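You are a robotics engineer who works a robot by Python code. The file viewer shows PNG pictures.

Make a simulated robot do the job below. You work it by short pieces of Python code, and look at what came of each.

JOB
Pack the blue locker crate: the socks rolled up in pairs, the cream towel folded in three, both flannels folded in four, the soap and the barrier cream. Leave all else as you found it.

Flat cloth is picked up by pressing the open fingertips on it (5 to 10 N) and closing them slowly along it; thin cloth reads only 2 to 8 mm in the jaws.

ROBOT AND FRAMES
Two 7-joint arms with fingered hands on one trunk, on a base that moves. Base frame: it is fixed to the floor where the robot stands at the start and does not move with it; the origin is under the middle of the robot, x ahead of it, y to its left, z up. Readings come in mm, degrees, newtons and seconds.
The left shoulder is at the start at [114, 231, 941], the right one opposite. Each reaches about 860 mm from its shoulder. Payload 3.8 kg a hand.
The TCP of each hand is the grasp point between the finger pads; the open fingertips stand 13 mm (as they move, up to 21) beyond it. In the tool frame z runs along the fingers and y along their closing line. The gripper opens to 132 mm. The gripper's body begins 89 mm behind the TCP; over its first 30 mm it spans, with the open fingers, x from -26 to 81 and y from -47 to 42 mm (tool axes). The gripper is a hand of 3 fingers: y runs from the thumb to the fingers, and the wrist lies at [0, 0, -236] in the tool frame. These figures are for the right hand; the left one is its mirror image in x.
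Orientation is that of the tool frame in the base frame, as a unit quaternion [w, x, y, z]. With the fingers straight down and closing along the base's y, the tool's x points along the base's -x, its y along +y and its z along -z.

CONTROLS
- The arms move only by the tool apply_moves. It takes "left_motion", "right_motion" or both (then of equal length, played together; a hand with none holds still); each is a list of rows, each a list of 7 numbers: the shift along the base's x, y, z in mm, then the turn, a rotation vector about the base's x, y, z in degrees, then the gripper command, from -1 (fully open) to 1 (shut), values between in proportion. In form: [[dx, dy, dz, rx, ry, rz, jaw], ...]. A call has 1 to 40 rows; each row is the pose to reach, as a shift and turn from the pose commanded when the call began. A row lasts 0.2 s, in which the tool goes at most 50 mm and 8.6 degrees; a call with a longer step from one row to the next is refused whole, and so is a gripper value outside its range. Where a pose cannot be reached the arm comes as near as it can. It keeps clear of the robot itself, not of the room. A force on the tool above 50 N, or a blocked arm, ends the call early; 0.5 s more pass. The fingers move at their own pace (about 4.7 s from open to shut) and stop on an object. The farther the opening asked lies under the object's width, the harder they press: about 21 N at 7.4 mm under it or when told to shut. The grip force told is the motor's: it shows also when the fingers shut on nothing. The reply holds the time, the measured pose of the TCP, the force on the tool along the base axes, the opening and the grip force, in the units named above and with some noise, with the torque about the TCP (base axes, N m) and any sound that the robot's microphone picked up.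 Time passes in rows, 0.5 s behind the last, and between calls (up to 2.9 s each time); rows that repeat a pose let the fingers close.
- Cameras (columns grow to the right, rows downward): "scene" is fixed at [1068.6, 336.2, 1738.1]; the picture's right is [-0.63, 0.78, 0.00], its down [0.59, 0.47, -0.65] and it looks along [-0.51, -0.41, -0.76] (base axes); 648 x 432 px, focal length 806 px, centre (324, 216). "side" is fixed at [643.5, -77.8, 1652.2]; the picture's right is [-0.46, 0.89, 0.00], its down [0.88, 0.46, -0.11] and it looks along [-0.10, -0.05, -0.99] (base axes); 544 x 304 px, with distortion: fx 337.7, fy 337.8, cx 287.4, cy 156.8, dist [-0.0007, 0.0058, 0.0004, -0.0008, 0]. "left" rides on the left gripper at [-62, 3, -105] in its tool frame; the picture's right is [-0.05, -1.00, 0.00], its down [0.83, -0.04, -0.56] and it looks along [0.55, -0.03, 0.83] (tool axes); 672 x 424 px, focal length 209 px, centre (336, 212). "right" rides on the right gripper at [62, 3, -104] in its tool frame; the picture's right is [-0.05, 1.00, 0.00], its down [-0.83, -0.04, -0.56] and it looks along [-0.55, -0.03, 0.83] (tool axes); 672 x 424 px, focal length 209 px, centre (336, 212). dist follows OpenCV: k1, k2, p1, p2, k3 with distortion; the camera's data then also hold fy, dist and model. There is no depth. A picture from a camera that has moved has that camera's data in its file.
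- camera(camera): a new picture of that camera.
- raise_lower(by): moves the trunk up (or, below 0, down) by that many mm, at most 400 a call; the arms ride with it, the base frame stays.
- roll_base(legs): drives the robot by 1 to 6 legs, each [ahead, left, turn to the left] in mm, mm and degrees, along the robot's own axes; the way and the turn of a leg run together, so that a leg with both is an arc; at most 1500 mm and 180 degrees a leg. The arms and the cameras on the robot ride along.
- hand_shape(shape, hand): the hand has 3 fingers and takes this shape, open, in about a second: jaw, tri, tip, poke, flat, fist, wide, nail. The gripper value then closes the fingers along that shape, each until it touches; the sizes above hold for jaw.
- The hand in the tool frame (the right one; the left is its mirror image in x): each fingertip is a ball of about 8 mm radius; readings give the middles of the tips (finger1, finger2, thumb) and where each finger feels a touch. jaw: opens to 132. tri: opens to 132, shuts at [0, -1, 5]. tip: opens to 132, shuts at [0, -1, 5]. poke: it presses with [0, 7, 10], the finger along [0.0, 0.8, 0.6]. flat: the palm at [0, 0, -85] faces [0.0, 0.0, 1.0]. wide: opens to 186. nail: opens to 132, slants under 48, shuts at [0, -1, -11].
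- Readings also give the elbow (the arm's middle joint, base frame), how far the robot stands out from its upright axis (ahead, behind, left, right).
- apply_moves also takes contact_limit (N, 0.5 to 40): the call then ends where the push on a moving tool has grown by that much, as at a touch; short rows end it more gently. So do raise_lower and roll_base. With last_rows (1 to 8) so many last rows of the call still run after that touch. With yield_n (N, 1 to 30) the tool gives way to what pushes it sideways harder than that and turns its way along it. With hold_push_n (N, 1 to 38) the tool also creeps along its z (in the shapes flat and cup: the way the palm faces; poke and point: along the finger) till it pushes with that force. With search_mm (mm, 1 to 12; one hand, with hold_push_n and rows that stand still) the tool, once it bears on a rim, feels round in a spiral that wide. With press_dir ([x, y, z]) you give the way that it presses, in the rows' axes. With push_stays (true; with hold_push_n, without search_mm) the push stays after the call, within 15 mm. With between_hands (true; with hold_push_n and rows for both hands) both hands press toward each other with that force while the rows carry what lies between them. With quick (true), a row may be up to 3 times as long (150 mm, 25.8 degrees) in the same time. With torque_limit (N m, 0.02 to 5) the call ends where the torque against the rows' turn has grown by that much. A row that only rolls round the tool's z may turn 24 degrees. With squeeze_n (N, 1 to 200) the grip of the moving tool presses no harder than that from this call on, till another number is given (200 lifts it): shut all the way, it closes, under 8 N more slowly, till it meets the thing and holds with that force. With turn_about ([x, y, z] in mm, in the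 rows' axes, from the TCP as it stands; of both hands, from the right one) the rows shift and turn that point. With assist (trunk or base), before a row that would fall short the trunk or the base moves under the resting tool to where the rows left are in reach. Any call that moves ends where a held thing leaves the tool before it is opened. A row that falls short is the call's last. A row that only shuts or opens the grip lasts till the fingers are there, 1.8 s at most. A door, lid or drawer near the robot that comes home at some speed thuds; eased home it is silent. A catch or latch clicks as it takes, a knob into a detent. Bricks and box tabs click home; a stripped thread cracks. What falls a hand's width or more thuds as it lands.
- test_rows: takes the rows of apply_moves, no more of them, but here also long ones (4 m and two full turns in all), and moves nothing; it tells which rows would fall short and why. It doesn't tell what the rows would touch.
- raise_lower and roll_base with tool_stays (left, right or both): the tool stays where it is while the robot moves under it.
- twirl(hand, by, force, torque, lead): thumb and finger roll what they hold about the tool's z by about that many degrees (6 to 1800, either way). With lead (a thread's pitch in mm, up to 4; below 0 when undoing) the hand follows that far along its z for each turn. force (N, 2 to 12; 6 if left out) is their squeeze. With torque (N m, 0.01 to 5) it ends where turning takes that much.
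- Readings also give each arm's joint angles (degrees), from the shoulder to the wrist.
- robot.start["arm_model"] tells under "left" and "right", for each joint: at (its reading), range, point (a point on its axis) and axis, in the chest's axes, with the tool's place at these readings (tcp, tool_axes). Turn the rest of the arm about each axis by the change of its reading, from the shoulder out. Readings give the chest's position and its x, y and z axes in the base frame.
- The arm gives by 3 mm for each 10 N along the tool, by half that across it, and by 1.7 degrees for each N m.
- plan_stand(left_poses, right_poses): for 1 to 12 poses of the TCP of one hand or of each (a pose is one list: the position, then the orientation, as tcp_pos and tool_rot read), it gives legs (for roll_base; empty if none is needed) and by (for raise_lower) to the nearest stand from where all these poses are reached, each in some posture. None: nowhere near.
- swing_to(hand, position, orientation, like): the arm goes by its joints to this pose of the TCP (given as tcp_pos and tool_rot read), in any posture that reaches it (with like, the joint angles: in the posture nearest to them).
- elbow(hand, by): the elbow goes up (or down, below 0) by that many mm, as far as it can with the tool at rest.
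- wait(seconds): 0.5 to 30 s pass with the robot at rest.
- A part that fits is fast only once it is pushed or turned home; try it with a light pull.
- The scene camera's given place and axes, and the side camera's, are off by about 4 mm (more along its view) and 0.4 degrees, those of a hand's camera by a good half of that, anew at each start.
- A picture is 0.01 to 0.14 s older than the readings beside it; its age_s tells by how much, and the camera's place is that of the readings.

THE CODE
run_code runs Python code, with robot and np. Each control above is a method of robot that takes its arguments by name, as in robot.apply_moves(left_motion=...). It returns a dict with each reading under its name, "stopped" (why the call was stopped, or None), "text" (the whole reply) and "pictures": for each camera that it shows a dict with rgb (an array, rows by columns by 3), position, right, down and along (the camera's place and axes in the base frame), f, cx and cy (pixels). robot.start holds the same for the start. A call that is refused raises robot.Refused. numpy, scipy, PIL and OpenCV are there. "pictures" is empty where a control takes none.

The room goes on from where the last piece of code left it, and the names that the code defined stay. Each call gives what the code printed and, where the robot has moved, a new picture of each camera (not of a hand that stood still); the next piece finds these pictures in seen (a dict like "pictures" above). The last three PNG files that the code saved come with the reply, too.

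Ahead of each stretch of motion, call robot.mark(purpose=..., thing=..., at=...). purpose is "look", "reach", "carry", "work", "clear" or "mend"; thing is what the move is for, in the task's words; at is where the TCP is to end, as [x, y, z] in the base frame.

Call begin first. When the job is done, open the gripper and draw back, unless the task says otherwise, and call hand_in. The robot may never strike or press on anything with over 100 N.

Request:
begin()

```text
The code runs in /workdir/runs/start0.
t: 0.0
left_tcp_pos: [500.0, 86.5, 977.1]
left_tool_rot: [0.001, 0.001, 1.0, -0.002]
left_contact_force: [0.0, 0.0, 0.0]
left_ft_torque: [0.0, 0.0, 0.0]
left_width: 131.9
left_gripper_force: 0.1
left_shape: jaw
left_fingertips: [[-11.9, 74.2, 4.9], [11.9, 74.2, 4.5], [0.7, -75.0, 4.2]]
left_joint angles: [158.4, 57.6, -83.0, 86.3, -58.1, 105.6, -23.4]
left_elbow: [365.0, 336.2, 1117.0]
right_tcp_pos: [365.9, -245.0, 992.4]
right_tool_rot: [-0.002, 0.004, 1.0, -0.001]
right_contact_force: [0.0, 0.0, 0.0]
right_ft_torque: [0.0, 0.0, 0.0]
right_width: 131.9
right_gripper_force: 0.0
right_shape: jaw
right_fingertips: [[11.4, 73.5, 5.1], [-12.6, 73.9, 4.8], [-0.2, -74.2, 3.4]]
right_joint angles: [161.8, 90.3, -74.3, 115.2, 133.5, -115.2, -19.2]
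right_elbow: [259.0, -482.9, 1084.1]
trunk travel left (down, up): [-221.0, 261.0]
robot x, y, heading: [-0.1, 0.5, 0.0]
stands out: [590.0, 300.0, 400.0, 550.0]
chest position: [69.8, -0.1, 927.5]
chest axes: [[0.799, 0.0, -0.6013], [0.0, 1.0, 0.0], [0.6013, 0.0, 0.799]]
at 0 s; pictures: scene, right, left, side
```

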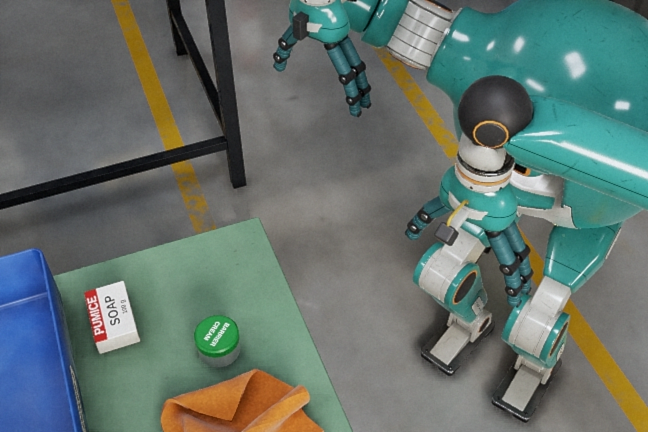

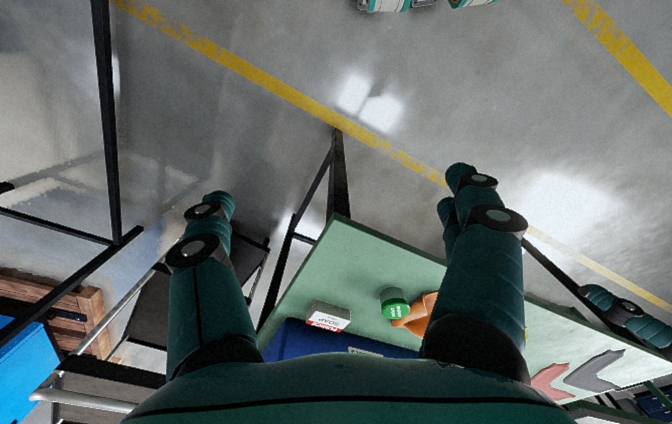

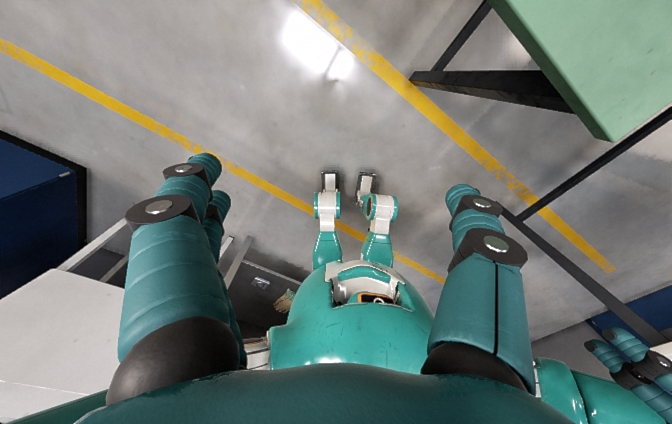

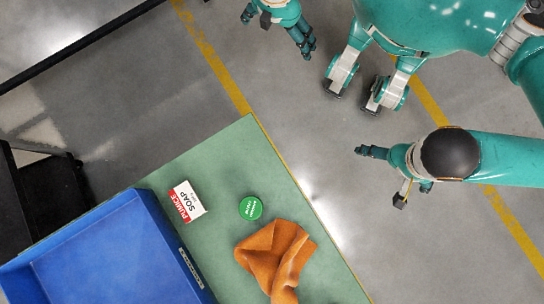

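```python
import numpy as np, cv2, os
from PIL import Image
S=robot.start
print(S.keys())
for k,v in S['pictures'].items():
    print(k,{a:(b if a!='rgb' else b.shape) for a,b in v.items()})
print(S['arm_model'])
def save(img,name,scale=2):
    im=Image.fromarray(img)
    im=im.resize((int(im.width*scale),int(im.height*scale)),Image.LANCZOS)
    im.save(name)
save(S['pictures']['right']['rgb'],'r.png',2.5)
save(S['pictures']['scene']['rgb'],'sc.png',2)
save(S['pictures']['side']['rgb'],'si.png',3)
print(os.getcwd(), dir(robot))
```

```text
dict_keys(['stopped', 'text', 't', 'left_tcp_pos', 'left_tool_rot', 'left_contact_force', 'left_ft_torque', 'left_width', 'left_gripper_force', 'left_shape', 'left_fingertips', 'left_joint angles', 'left_elbow', 'right_tcp_pos', 'right_tool_rot', 'right_contact_force', 'right_ft_torque', 'right_width', 'right_gripper_force', 'right_shape', 'right_fingertips', 'right_joint angles', 'right_elbow', 'trunk travel left (down, up)', 'robot x, y, heading', 'stands out', 'chest position', 'chest axes', 'pictures', 'arm_model'])
scene {'position': array([1068.6,  336.2, 1738.1]), 'right': array([-0.6259,  0.7799,  0.    ]), 'down': array([ 0.5895,  0.4731, -0.6547]), 'along': array([-0.5106, -0.4098, -0.7559]), 'f': 806.1, 'cx': 324.0, 'cy': 216.0, 'age_s': 0.052, 'rgb': (432, 648, 3)}
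right {'position': array([ 304. , -241.9, 1096. ]), 'right': array([ 0.0588,  0.9983, -0.0037]), 'down': array([ 0.8315, -0.0469,  0.5536]), 'along': array([ 0.5524, -0.0356, -0.8328]), 'f': 208.6, 'cx': 336.0, 'cy': 212.0, 'age_s': 0.036, 'rgb': (424, 672, 3)}
left {'position': array([ 561.7,   89.7, 1082.5]), 'right': array([ 0.0502, -0.9987,  0.0048]), 'down': array([-0.8319, -0.0391,  0.5536]), 'along': array([-0.5527, -0.0318, -0.8327]), 'f': 208.6, 'cx': 336.0, 'cy': 212.0, 'age_s': 0.035, 'rgb': (424, 672, 3)}
side {'position': array([ 643.5,  -77.8, 1652.2]), 'right': array([-0.4579,  0.889 ,  0.    ]), 'down': array([ 0.8839,  0.4552, -0.1077]), 'along': array([-0.0958, -0.0493, -0.9942]), 'f': 337.7, 'cx': 287.4, 'cy': 156.8, 'fy': 337.8, 'dist': array([-0.0007,  0.0058,  0.0004, -0.0008,  0.    ]), 'model': 'radial', 'age_s': 0.056, 'rgb': (304, 544, 3)}
{'left': {'at': [158.44, 57.59, -82.99, 86.26, -58.1, 105.62, -23.43], 'range': [[-66.0, 170.0], [-23.0, 147.0], [-147.0, 147.0], [2.0, 144.0], [-164.0, 164.0], [-115.0, 115.0], [-172.0, 172.0]], 'point': [[20.0, 173.9, 0.0], [27.5, 231.3, 37.6], [54.6, 270.9, 121.6], [121.4, 336.4, 329.1], [142.8, 266.2, 396.5], [171.3, 87.4, 486.9], [204.4, 87.2, 443.0]], 'axis': [[0.0, -0.9553, -0.2955], [-0.93, -0.1086, 0.3511], [-0.2799, -0.4099, -0.8681], [0.9521, -0.0028, -0.3056], [-0.1409, 0.8835, -0.4468], [0.7335, 0.3963, 0.5523], [-0.6025, 0.0028, 0.7981]], 'slides': [False, False, False, False, False, False, False], 'tcp': [313.7, 86.7, 298.3], 'tool_axes': [[-0.7981, 0.0015, -0.6025], [0.0029, 1.0, -0.0013], [0.6025, -0.0028, -0.7981]]}, 'right': {'at': [161.8, 90.29, -74.28, 115.22, 133.5, -115.21, -19.22], 'range': [[-66.0, 170.0], [-23.0, 147.0], [-147.0, 147.0], [2.0, 144.0], [-164.0, 164.0], [-115.0, 115.0],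 [-172.0, 172.0]], 'point': [[20.0, -173.9, 0.0], [26.4, -231.2, 38.0], [35.2, -311.7, 90.9], [56.5, -483.3, 238.9], [58.3, -417.4, 313.7], [56.0, -244.7, 419.3], [88.9, -244.8, 375.2]], 'axis': [[0.0, -0.9553, 0.2955], [0.95, -0.0923, -0.2983], [0.0908, -0.8325, 0.5466], [-0.9954, -0.0592, 0.0752], [-0.0113, 0.8531, 0.5217], [0.7541, -0.3353, 0.5647], [0.5989, -0.0016, -0.8008]], 'slides': [False, False, False, False, False, False, False], 'tcp': [197.5, -245.1, 230.0], 'tool_axes': [[-0.8008, 0.0066, -0.5989], [0.0062, 1.0, 0.0026], [0.5989, -0.0016, -0.8008]]}}
/workdir/runs/start0 ['Refused', '__class__', '__delattr__', '__dict__', '__dir__', '__doc__', '__eq__', '__firstlineno__', '__format__', '__ge__', '__getattr__', '__getattribute__', '__getstate__', '__gt__', '__hash__', '__init__', '__init_subclass__', '__le__', '__lt__', '__module__', '__ne__', '__new__', '__reduce__', '__reduce_ex__', '__repr__', '__setattr__', '__sizeof__', '__static_attributes__', '__str__', '__subclasshook__', '__weakref__', '_answer', '_n', 'start']
at 0 s; pictures: r.png, sc.png, si.png
```

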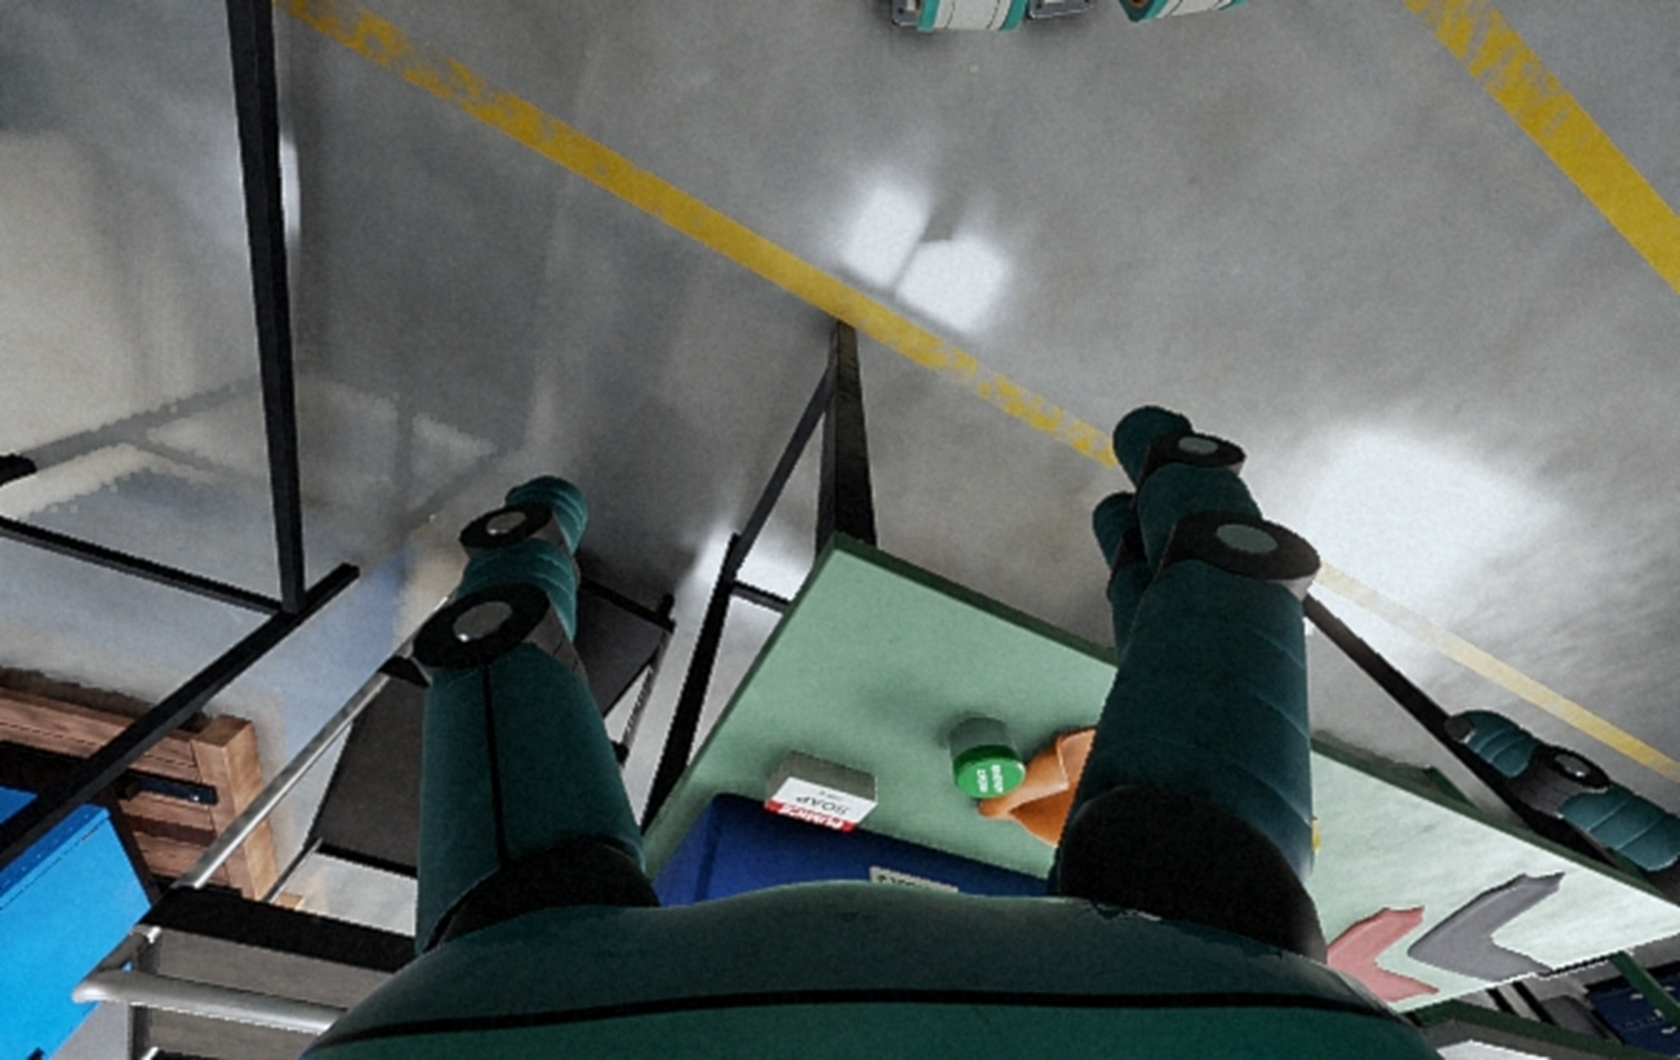

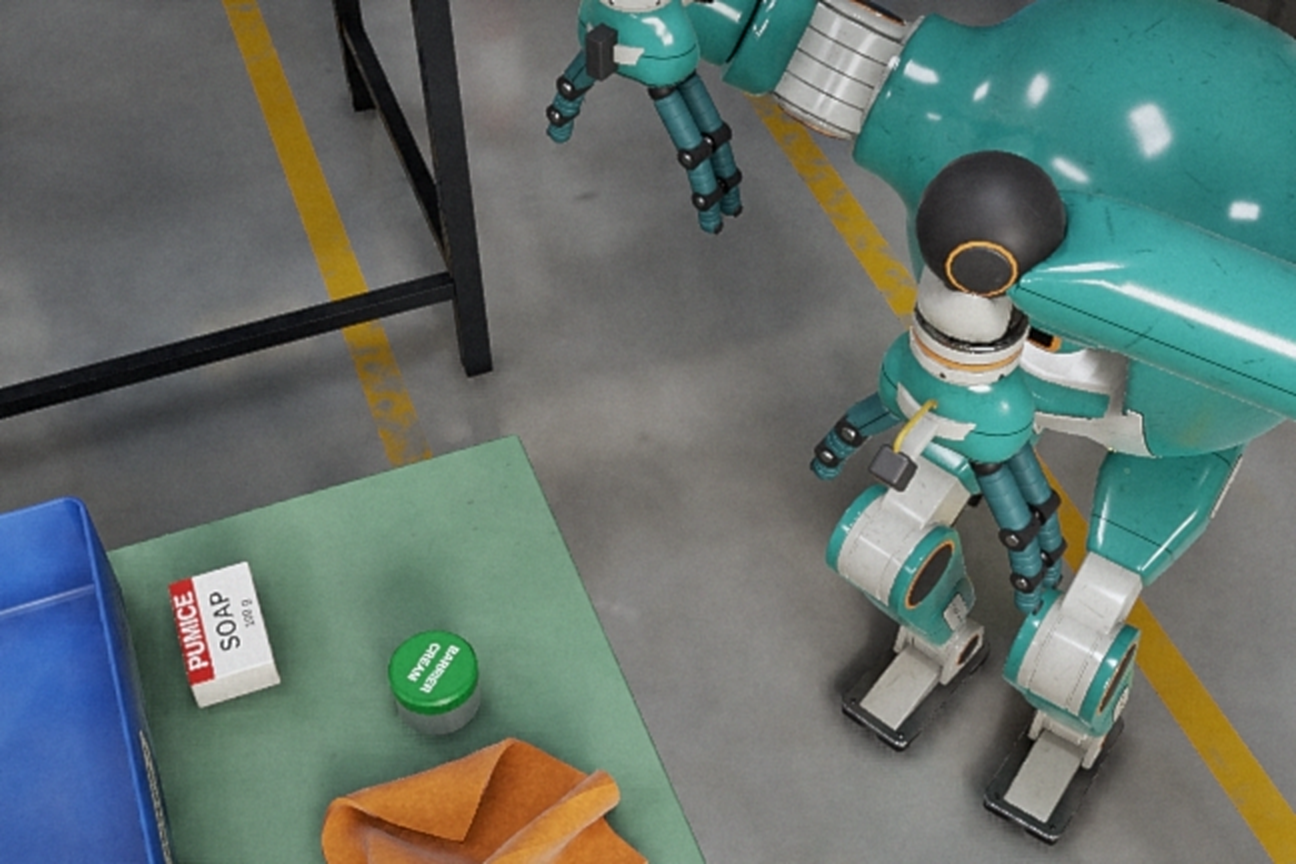

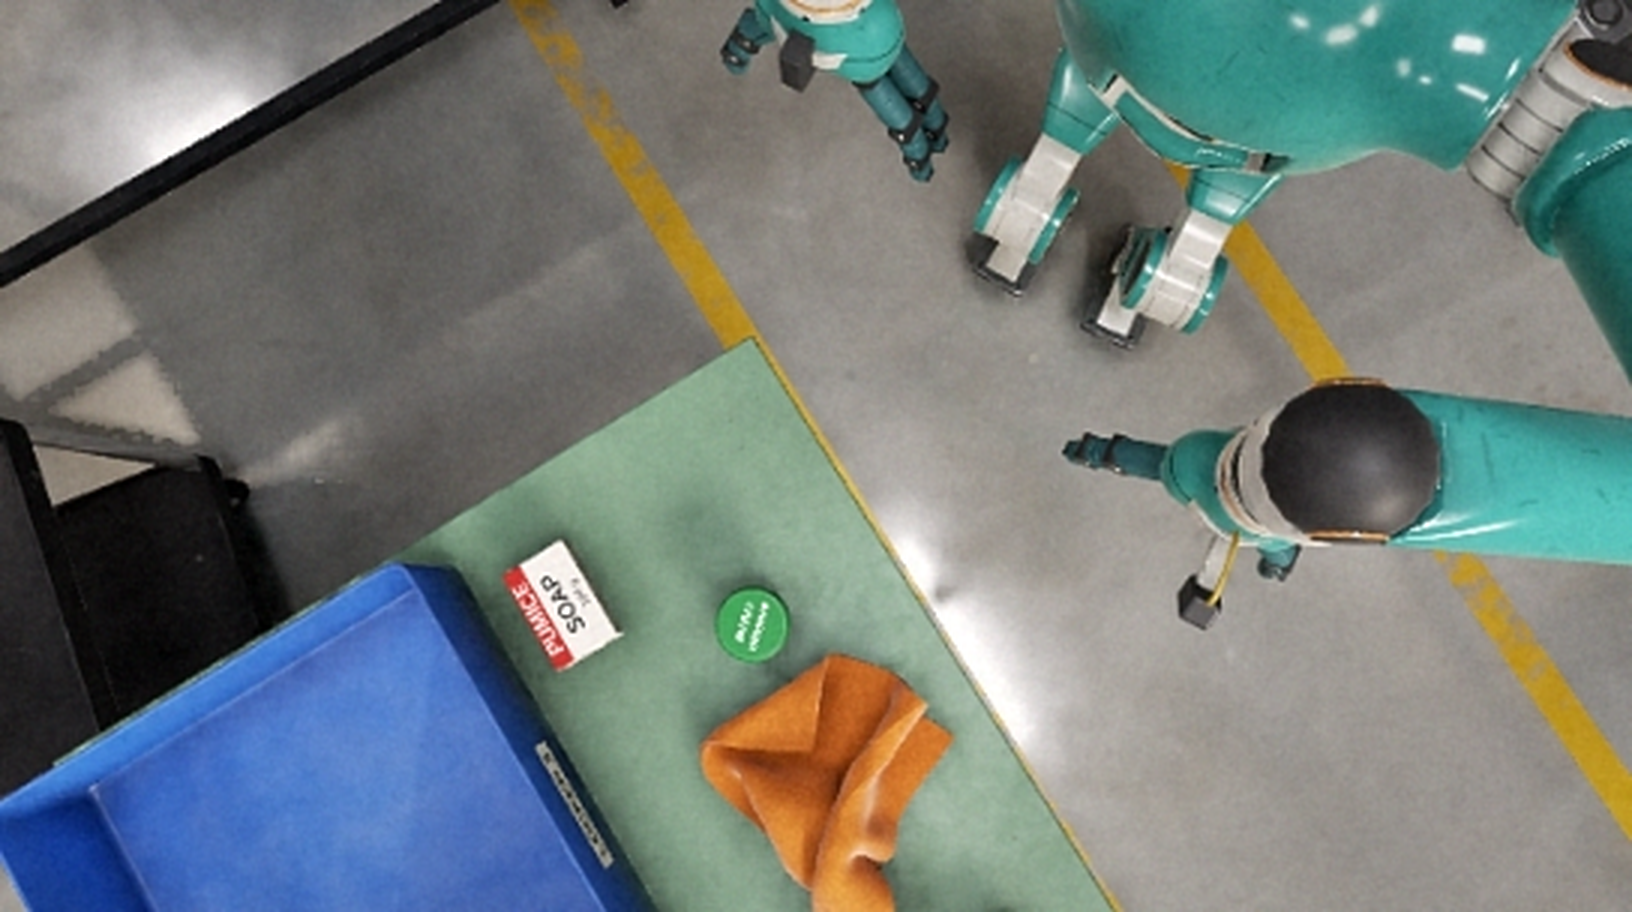

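```python
from scipy.spatial.transform import Rotation as Rot
def ray(c,u,v):
    x=(u-c['cx'])/c['f']; y=(v-c['cy'])/c.get('fy',c['f'])
    if 'dist' in c:
        K=np.array([[c['f'],0,c['cx']],[0,c.get('fy',c['f']),c['cy']],[0,0,1]])
        x,y=cv2.undistortPoints(np.array([[[u,v]]],float),K,np.array(c['dist']))[0,0]
    d=np.array(c['along'])+x*np.array(c['right'])+y*np.array(c['down'])
    return np.array(c['position'],float),d/np.linalg.norm(d)
def onz(c,u,v,z):
    p,d=ray(c,u,v); return p+d*(z-p[2])/d[2]
def tri(*obs):
    A=np.zeros((3,3));b=np.zeros(3)
    rs=[ray(*o) for o in obs]
    for p,d in rs:
        M=np.eye(3)-np.outer(d,d);A+=M;b+=M@p
    X=np.linalg.solve(A,b)
    return X,[round(float(np.linalg.norm((np.eye(3)-np.outer(d,d))@(X-p))),1) for p,d in rs]
def proj(c,P):
    P=np.atleast_2d(P)-np.array(c['position'])
    z=P@np.array(c['along'])
    return np.stack([c['cx']+c['f']*(P@np.array(c['right']))/z,c['cy']+c.get('fy',c['f'])*(P@np.array(c['down']))/z],1)
np.set_printoptions(precision=1,suppress=True,linewidth=200)
P0=S['pictures']
sc,si,rr,ll=P0['scene'],P0['side'],P0['right'],P0['left']
print('corner',tri((sc,259,218),(si,251,112.5),(rr,333,219)))
print('cream top',tri((sc,216.5,335),(si,250.7,208),(rr,396,309.5)))
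print('soap',tri((sc,123.5,281),(si,187,180)),tri((sc,84.5,292),(si,167.5,191)))
save(ll['rgb'],'l.png',2.5)
```

```text
corner (array([ 504.6, -253.5,  806.2]), [8.6, 1.6, 8.0])
cream top (array([ 714. , -137.4,  845.4]), [8.2, 1.8, 6.8])
soap (array([ 723.8, -307.2,  824.3]), [4.7, 4.7]) (array([ 769.4, -337.3,  821.6]), [4.6, 4.6])
at 0 s; pictures: l.png
```

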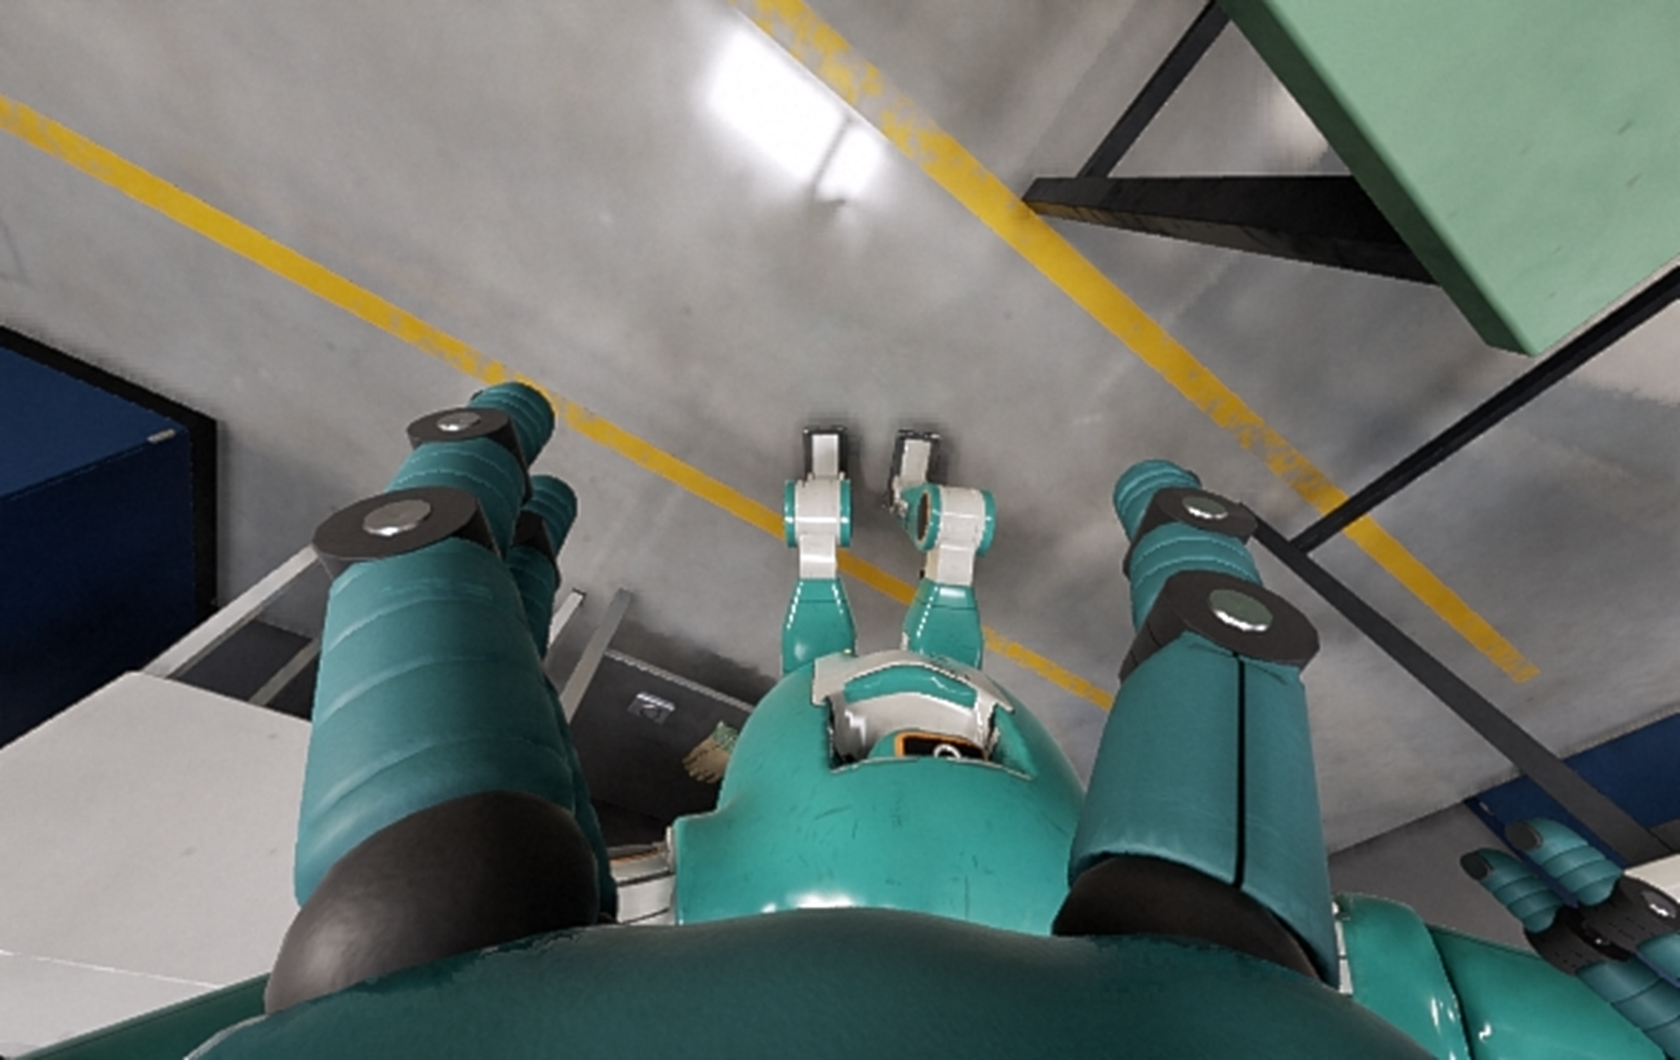

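```python
Z=800
print('corner',tri((sc,259,218),(si,251,112.5),(rr,333,219),(ll,613,142)))
print('corner',tri((si,251,112.5),(rr,333,219),(ll,613,142)))
for c,pts in [(si,[(251,112.5),(374,304),(133,186),(18,256)]),(sc,[(259,218),(353,432),(55,275)]),(rr,[(333,219),(445,267),(527,299),(671,372),(258,335),(671,378)]),(ll,[(613,142),(507,0),(671,103)])]:
    print([onz(c,*p,Z) for p in pts])
def ortho(c,x0,x1,y0,y1,z,s=1.0):
    # image: columns -> -y (right), rows -> -x
    xs=np.arange(x1,x0,-1/s); ys=np.arange(y1,y0,-1/s)
    X,Y=np.meshgrid(xs,ys,indexing='ij')
    P=np.stack([X.ravel(),Y.ravel(),np.full(X.size,z)],1)
    uv=proj(c,P)
    zz=(P-np.array(c['position']))@np.array(c['along'])
    uv[zz<1]=-10
    return cv2.remap(c['rgb'],uv[:,0].reshape(X.shape).astype('f4'),uv[:,1].reshape(X.shape).astype('f4'),cv2.INTER_CUBIC)
Image.fromarray(ortho(rr,300,2300,-700,1600,Z,0.5)).save('o.png')
```

```text
corner (array([ 505.7, -253.7,  813.8]), [12.4, 1.3, 6.2, 8.6])
corner (array([ 505.4, -257.1,  817.5]), [4.8, 3.7, 4.1])
[array([ 502.3, -255.9,  800. ]), array([784.1, 230.9, 800. ]), array([ 804.5, -431. ,  800. ]), array([1080.6, -594.7,  800. ])]
[array([ 500.6, -247.7,  800. ]), array([690.7,  79.4, 800. ]), array([ 766.8, -405.4,  800. ])]
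[array([ 514.7, -260.6,  800. ]), array([648.8, -38.3, 800. ]), array([770. , 178.1, 800. ]), array([1222.2,  852.9,  800. ]), array([ 902.3, -497.8,  800. ]), array([1276.7,  895.6,  800. ])]
[array([ 504. , -285.7,  800. ]), array([629.5, -74.9, 800. ]), array([ 552.2, -319.8,  800. ])]
at 0 s; pictures: o.png
```

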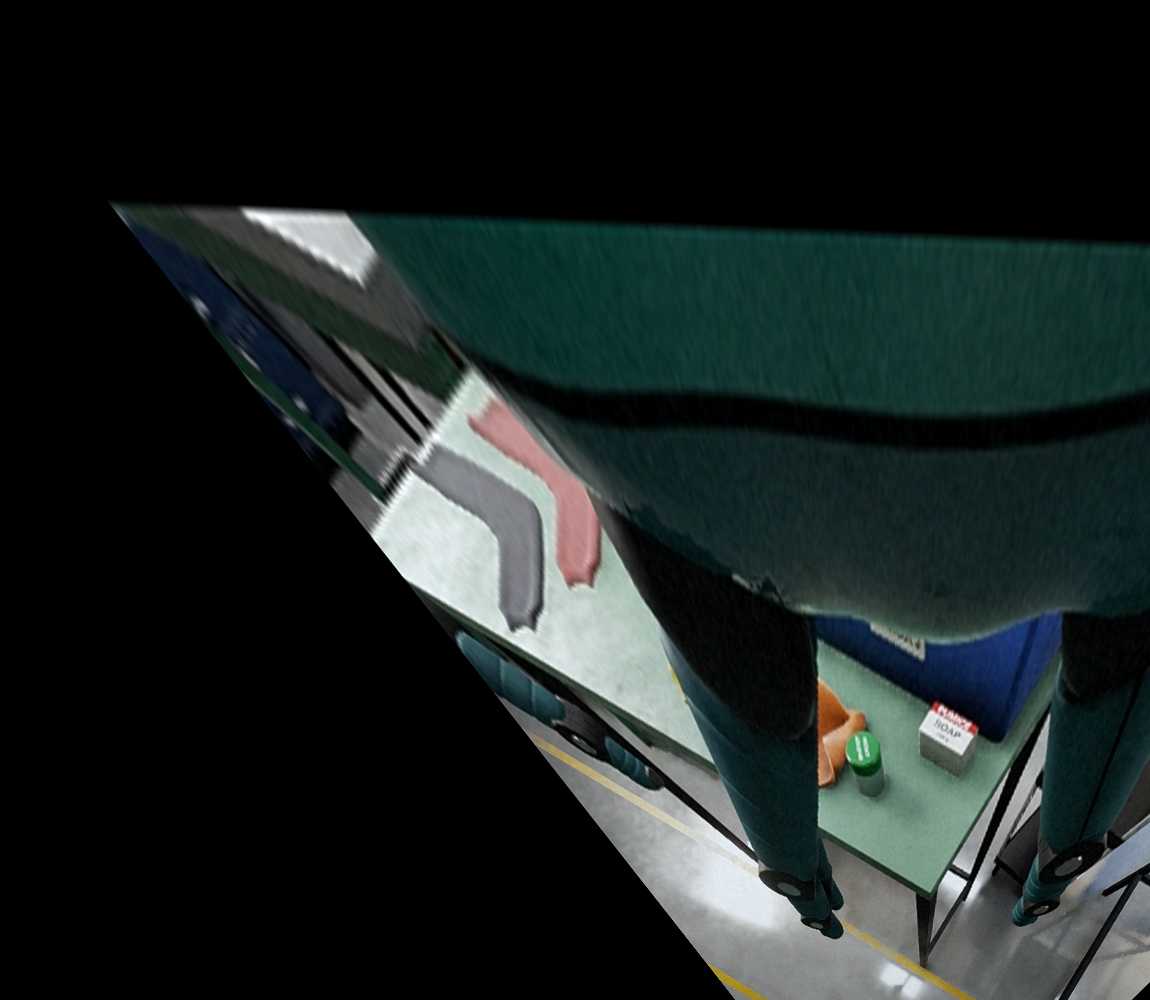

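```python
robot.mark(purpose="look",thing="the things on the table",at=[366,-245,1230])
r=robot.raise_lower(by=240)
print(r['text'])
```

```text
t: 4.1
left_tcp_pos: [499.7, 87.0, 1216.6]
left_tool_rot: [0.001, 0.001, 1.0, -0.002]
left_contact_force: [0.1, -0.1, 0.0]
left_ft_torque: [0.01, 0.02, -0.01]
left_width: 131.9
left_gripper_force: 0.0
left_shape: jaw
left_fingertips: [[-11.9, 74.2, 4.9], [11.9, 74.2, 4.5], [0.7, -75.0, 4.2]]
left_joint angles: [122.2, 43.7, -65.3, 67.8, -72.5, 113.6, -33.0]
left_elbow: [330.0, 297.9, 1325.2]
right_tcp_pos: [366.1, -245.6, 1231.9]
right_tool_rot: [-0.004, 0.003, 1.0, -0.001]
right_contact_force: [0.0, -0.2, 0.1]
right_ft_torque: [0.02, 0.0, 0.0]
right_width: 131.9
right_gripper_force: 0.0
right_shape: jaw
right_fingertips: [[11.4, 73.5, 5.1], [-12.6, 73.9, 4.8], [-0.2, -74.2, 3.4]]
right_joint angles: [121.0, 79.4, -62.4, 103.7, 124.3, -115.4, -27.9]
right_elbow: [222.2, -465.1, 1327.0]
trunk travel left (down, up): [-461.0, 21.0]
robot x, y, heading: [-0.1, 0.5, 0.0]
stands out: [590.0, 280.0, 370.0, 530.0]
chest position: [1.1, 0.1, 1165.0]
chest axes: [[0.9753, 0.0, -0.221], [0.0, 1.0, 0.0], [0.221, 0.0, 0.9753]]
at 4 s; pictures: scene, right, left, side
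```

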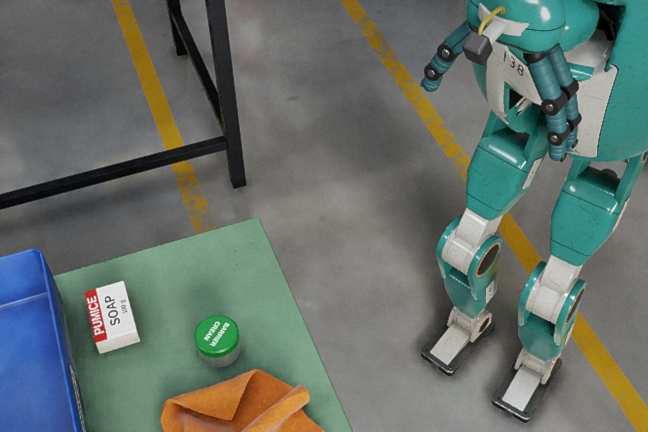

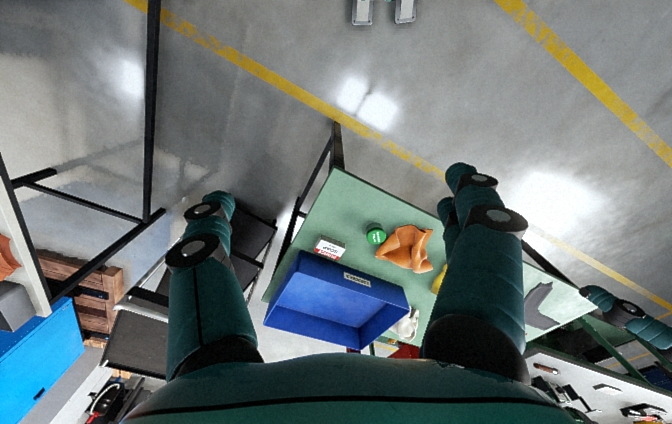

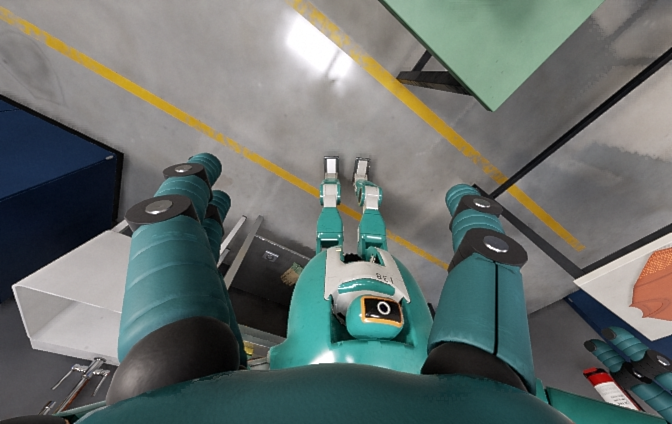

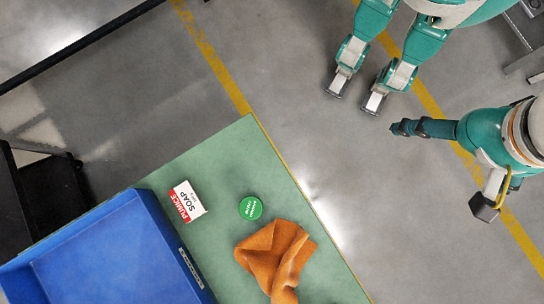

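```python
P1=dict(seen)
r1,l1=P1['right'],P1['left']
print('corner',tri((si,251,112.5),(rr,333,219),(ll,613,142),(r1,334,169),(l1,493,111)))
def crop(c,x0,y0,x1,y1,s,name):
    im=Image.fromarray(c['rgb'][y0:y1,x0:x1]); im.resize((int(im.width*s),int(im.height*s)),Image.LANCZOS).save(name)
crop(r1,240,150,672,424,3.5,'a.png')
crop(r1,0,100,240,424,3,'b.png')
Image.fromarray(ortho(r1,300,2300,-700,1600,812,0.5)).save('o.png')
```

```text
corner (array([ 507.2, -258.8,  817.8]), [6.9, 4.3, 2.1, 3.3, 3.6])
at 4 s; pictures: a.png, b.png, o.png
```

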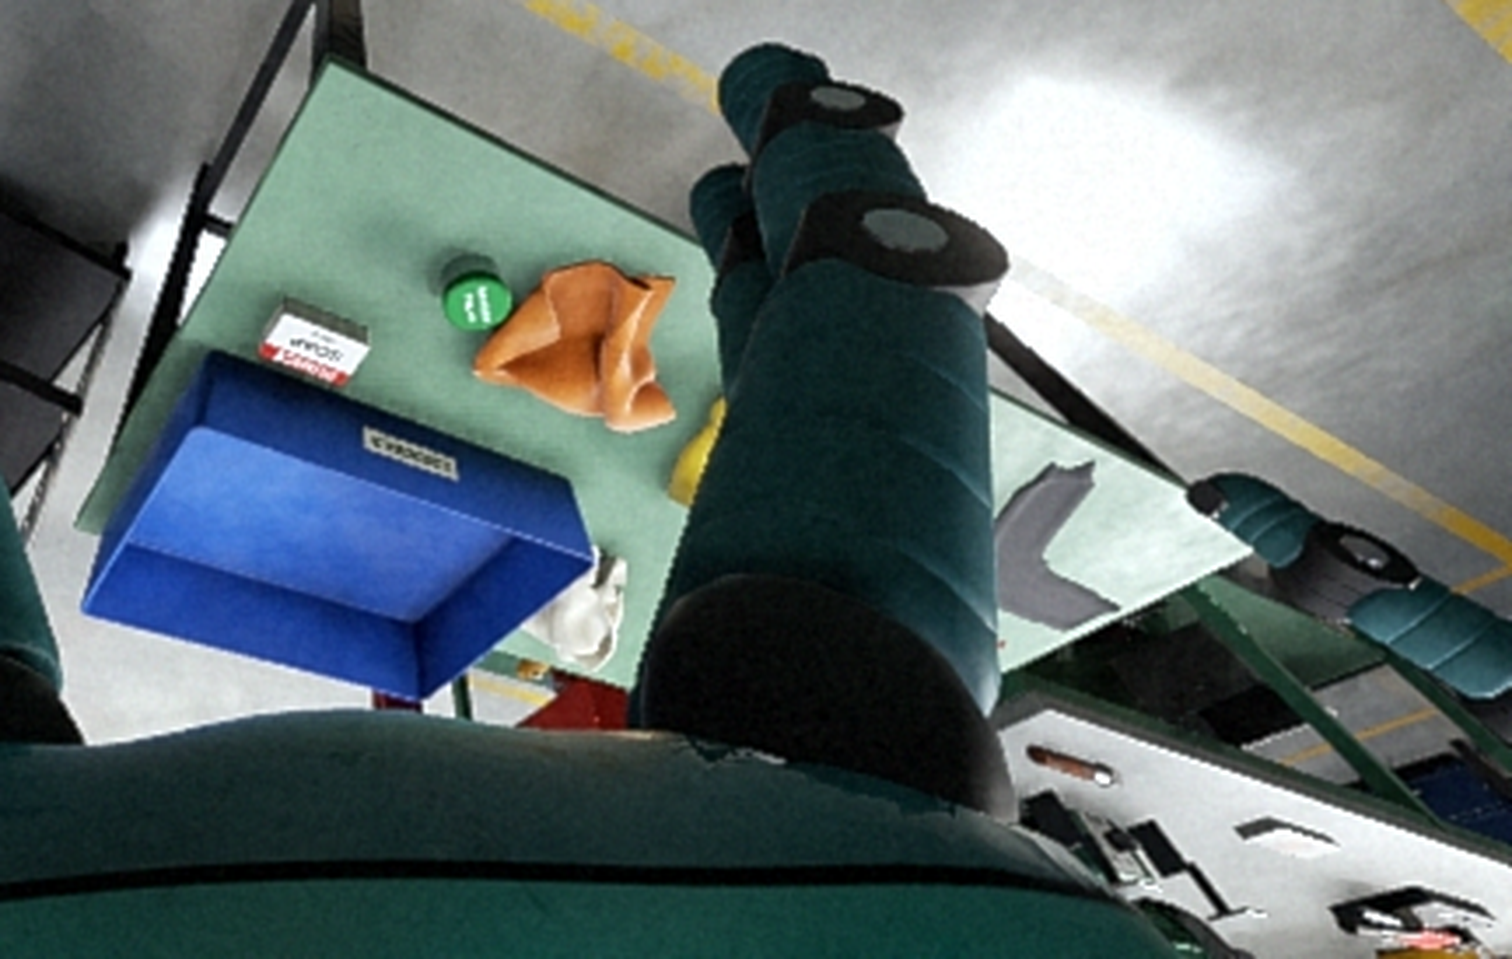

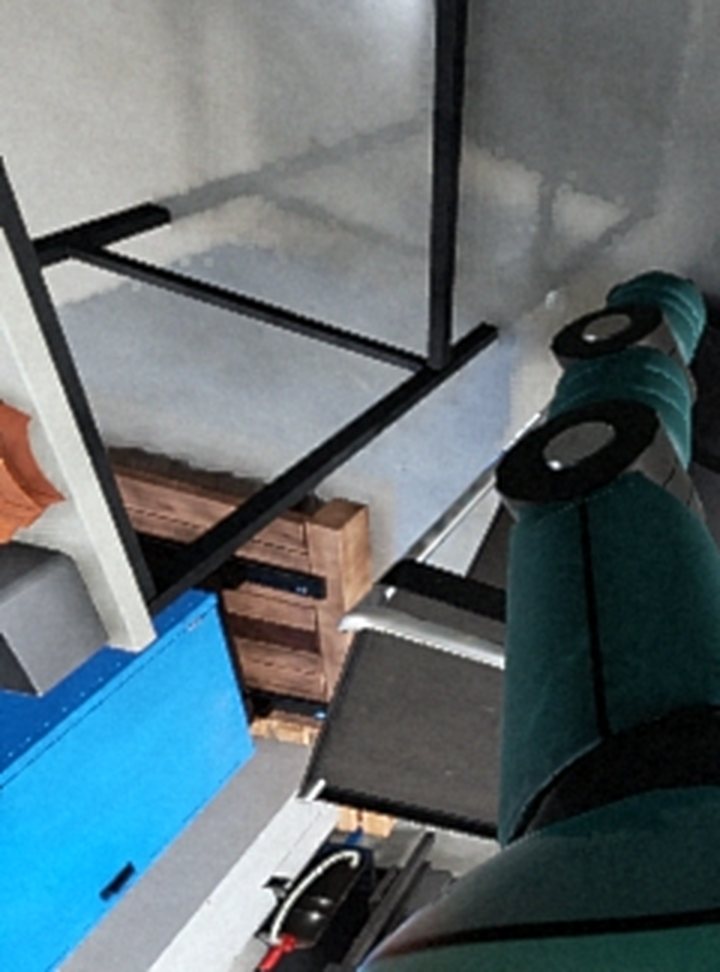

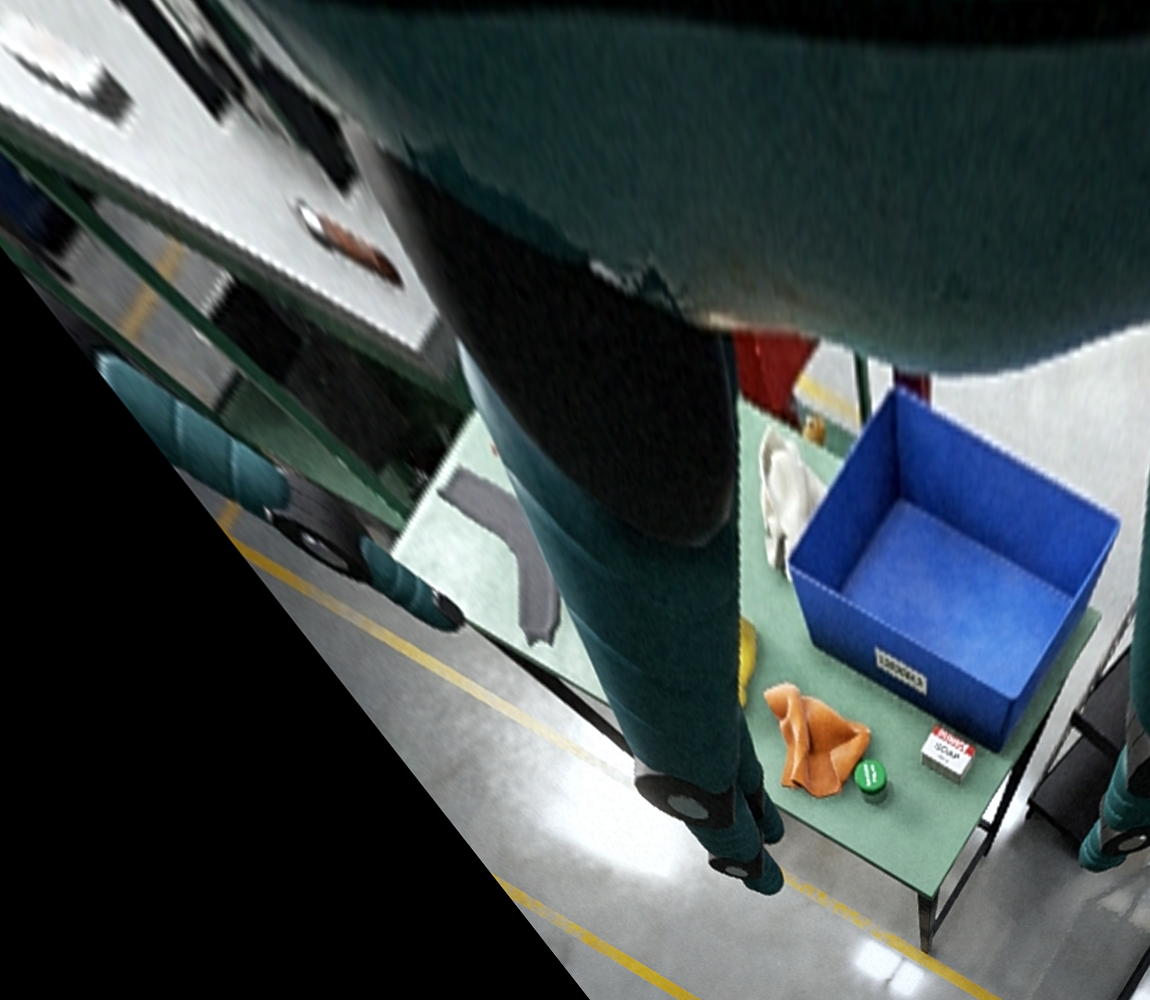

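```python
a=ortho(l1,-1500,2000,-1500,2500,0,0.25); b=ortho(r1,-1500,2000,-1500,2500,0,0.25)
def mk(im):
    im=im.copy()
    for P,col in [((0,0),(255,0,0)),((505,-258),(0,255,0)),((1147,850),(0,255,0)),((550,620),(255,0,255))]:
        cv2.circle(im,(int((2500-P[1])*.25),int((2000-P[0])*.25)),5,col,-1)
    return im
Image.fromarray(mk(a)).save('a.png');Image.fromarray(mk(b)).save('b.png')
for p in [(334,169),(261.5,300),(598,307),(440,219)]:
    print(onz(r1,*p,818))
for p in [(251,112.5),(374,304),(133,186),(18,256)]:
    print(onz(si,*p,818))
```

```text
[ 509.3 -261.4  818. ]
[1060.1 -594.6  818. ]
[1179.7  807.7  818. ]
[686.2  49.3 818. ]
[ 505.3 -252.1  818. ]
[781.1 224.4 818. ]
[ 801.1 -423.6  818. ]
[1071.4 -583.8  818. ]
at 4 s; pictures: a.png, b.png
```

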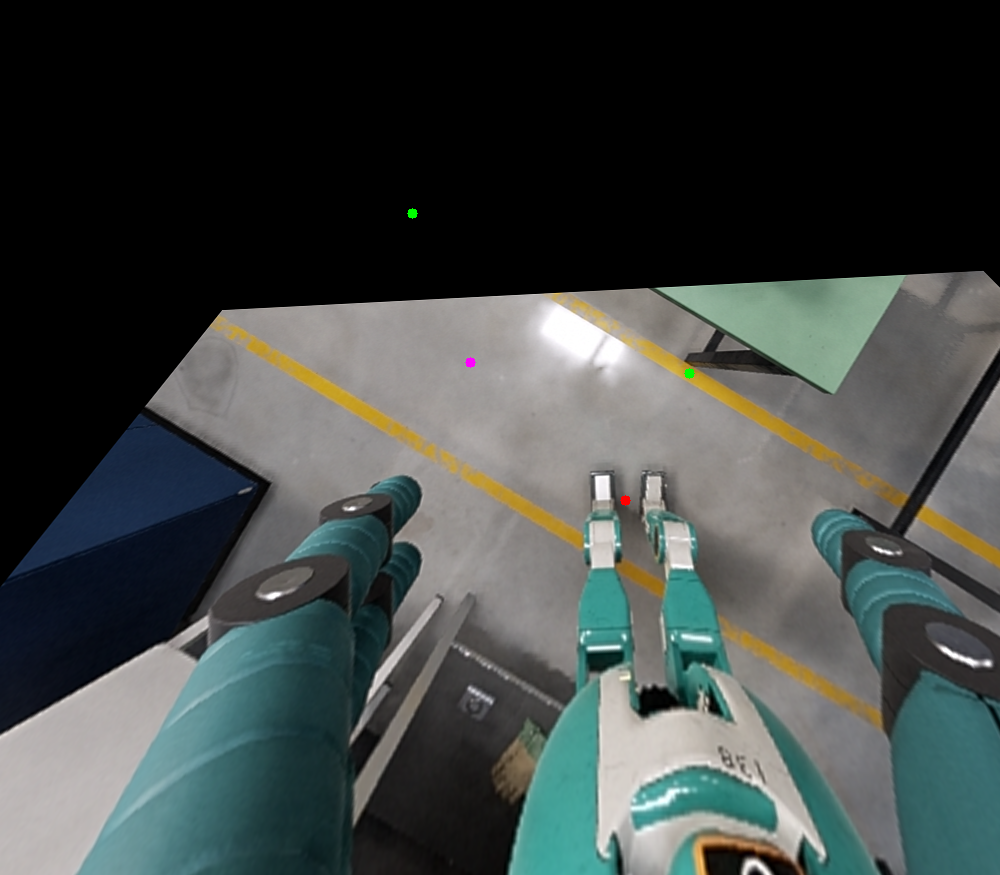

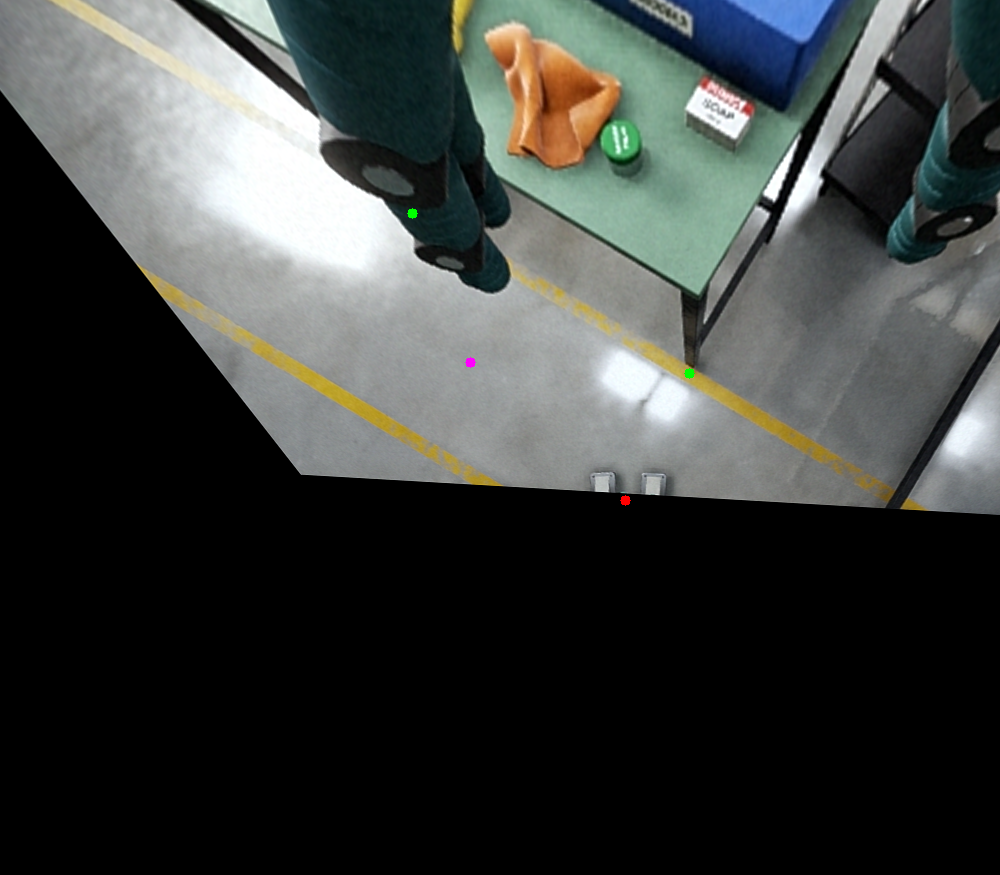

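```python
TH=np.radians(-30.0)
O=np.array([506,-256,0.]); U=np.array([np.cos(TH),np.sin(TH),0]); V=np.array([-np.sin(TH),np.cos(TH),0]); W=np.array([0,0,1.])
RT=np.stack([U,V,W],1)
ZT=818.
def B(p): # table (u,v,h) -> base
    p=np.asarray(p,float); return O+p@RT.T+np.array([0,0,ZT])
def T(P):
    return (np.asarray(P,float)-O-np.array([0,0,ZT]))@RT
def leg_to(state,u,v,hd=-30.):
    x,y,h=state['robot x, y, heading']
    d=B([u,v,0])[:2]-np.array([x,y]); th=np.radians(hd-h); a=np.radians(h)+th/2
    k=1 if abs(th)<1e-6 else (th/2)/np.sin(th/2)
    return [float(k*(d[0]*np.cos(a)+d[1]*np.sin(a))),float(k*(-d[0]*np.sin(a)+d[1]*np.cos(a))),float(hd-h)]
lg=leg_to(r,-290,850); print(lg)
robot.mark(purpose="reach",thing="the socks",at=[float(a) for a in B([210,937,400])])
r=robot.roll_base(legs=[lg]); print(r['text'])
print(T([*r['robot x, y, heading'][:2],0]))
```

```text
[500.82122865930484, 788.2968466127453, -30.0]
t: 11.6
left_tcp_pos: [1157.0, 454.9, 1217.5]
left_tool_rot: [0.001, 0.262, 0.965, -0.002]
left_contact_force: [-0.2, 0.0, 0.1]
left_ft_torque: [0.01, -0.03, 0.0]
left_width: 131.9
left_gripper_force: 0.1
left_shape: jaw
left_fingertips: [[-11.9, 74.2, 4.9], [11.9, 74.2, 4.5], [0.7, -75.0, 4.2]]
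left_joint angles: [122.3, 43.7, -65.3, 67.7, -72.6, 113.6, -33.1]
left_elbow: [1117.0, 723.2, 1325.1]
right_tcp_pos: [873.9, 235.8, 1232.5]
right_tool_rot: [-0.004, 0.264, 0.965, 0.0]
right_contact_force: [-0.2, -0.3, 0.1]
right_ft_torque: [0.05, -0.03, 0.0]
right_width: 131.9
right_gripper_force: 0.1
right_shape: jaw
right_fingertips: [[11.4, 73.5, 5.1], [-12.6, 73.9, 4.8], [-0.2, -74.2, 3.4]]
right_joint angles: [121.1, 79.3, -62.4, 103.7, 124.3, -115.4, -27.8]
right_elbow: [639.1, 118.9, 1327.9]
trunk travel left (down, up): [-460.0, 21.0]
robot x, y, heading: [682.1, 632.0, -30.1]
stands out: [590.0, 280.0, 370.0, 530.0]
chest position: [682.8, 631.5, 1165.2]
chest axes: [[0.8422, -0.4919, -0.2208], [0.5044, 0.8635, 0.0003], [0.1905, -0.1116, 0.9753]]
[-291.5  857.1 -818. ]
at 12 s; pictures: scene, right, left, side
```

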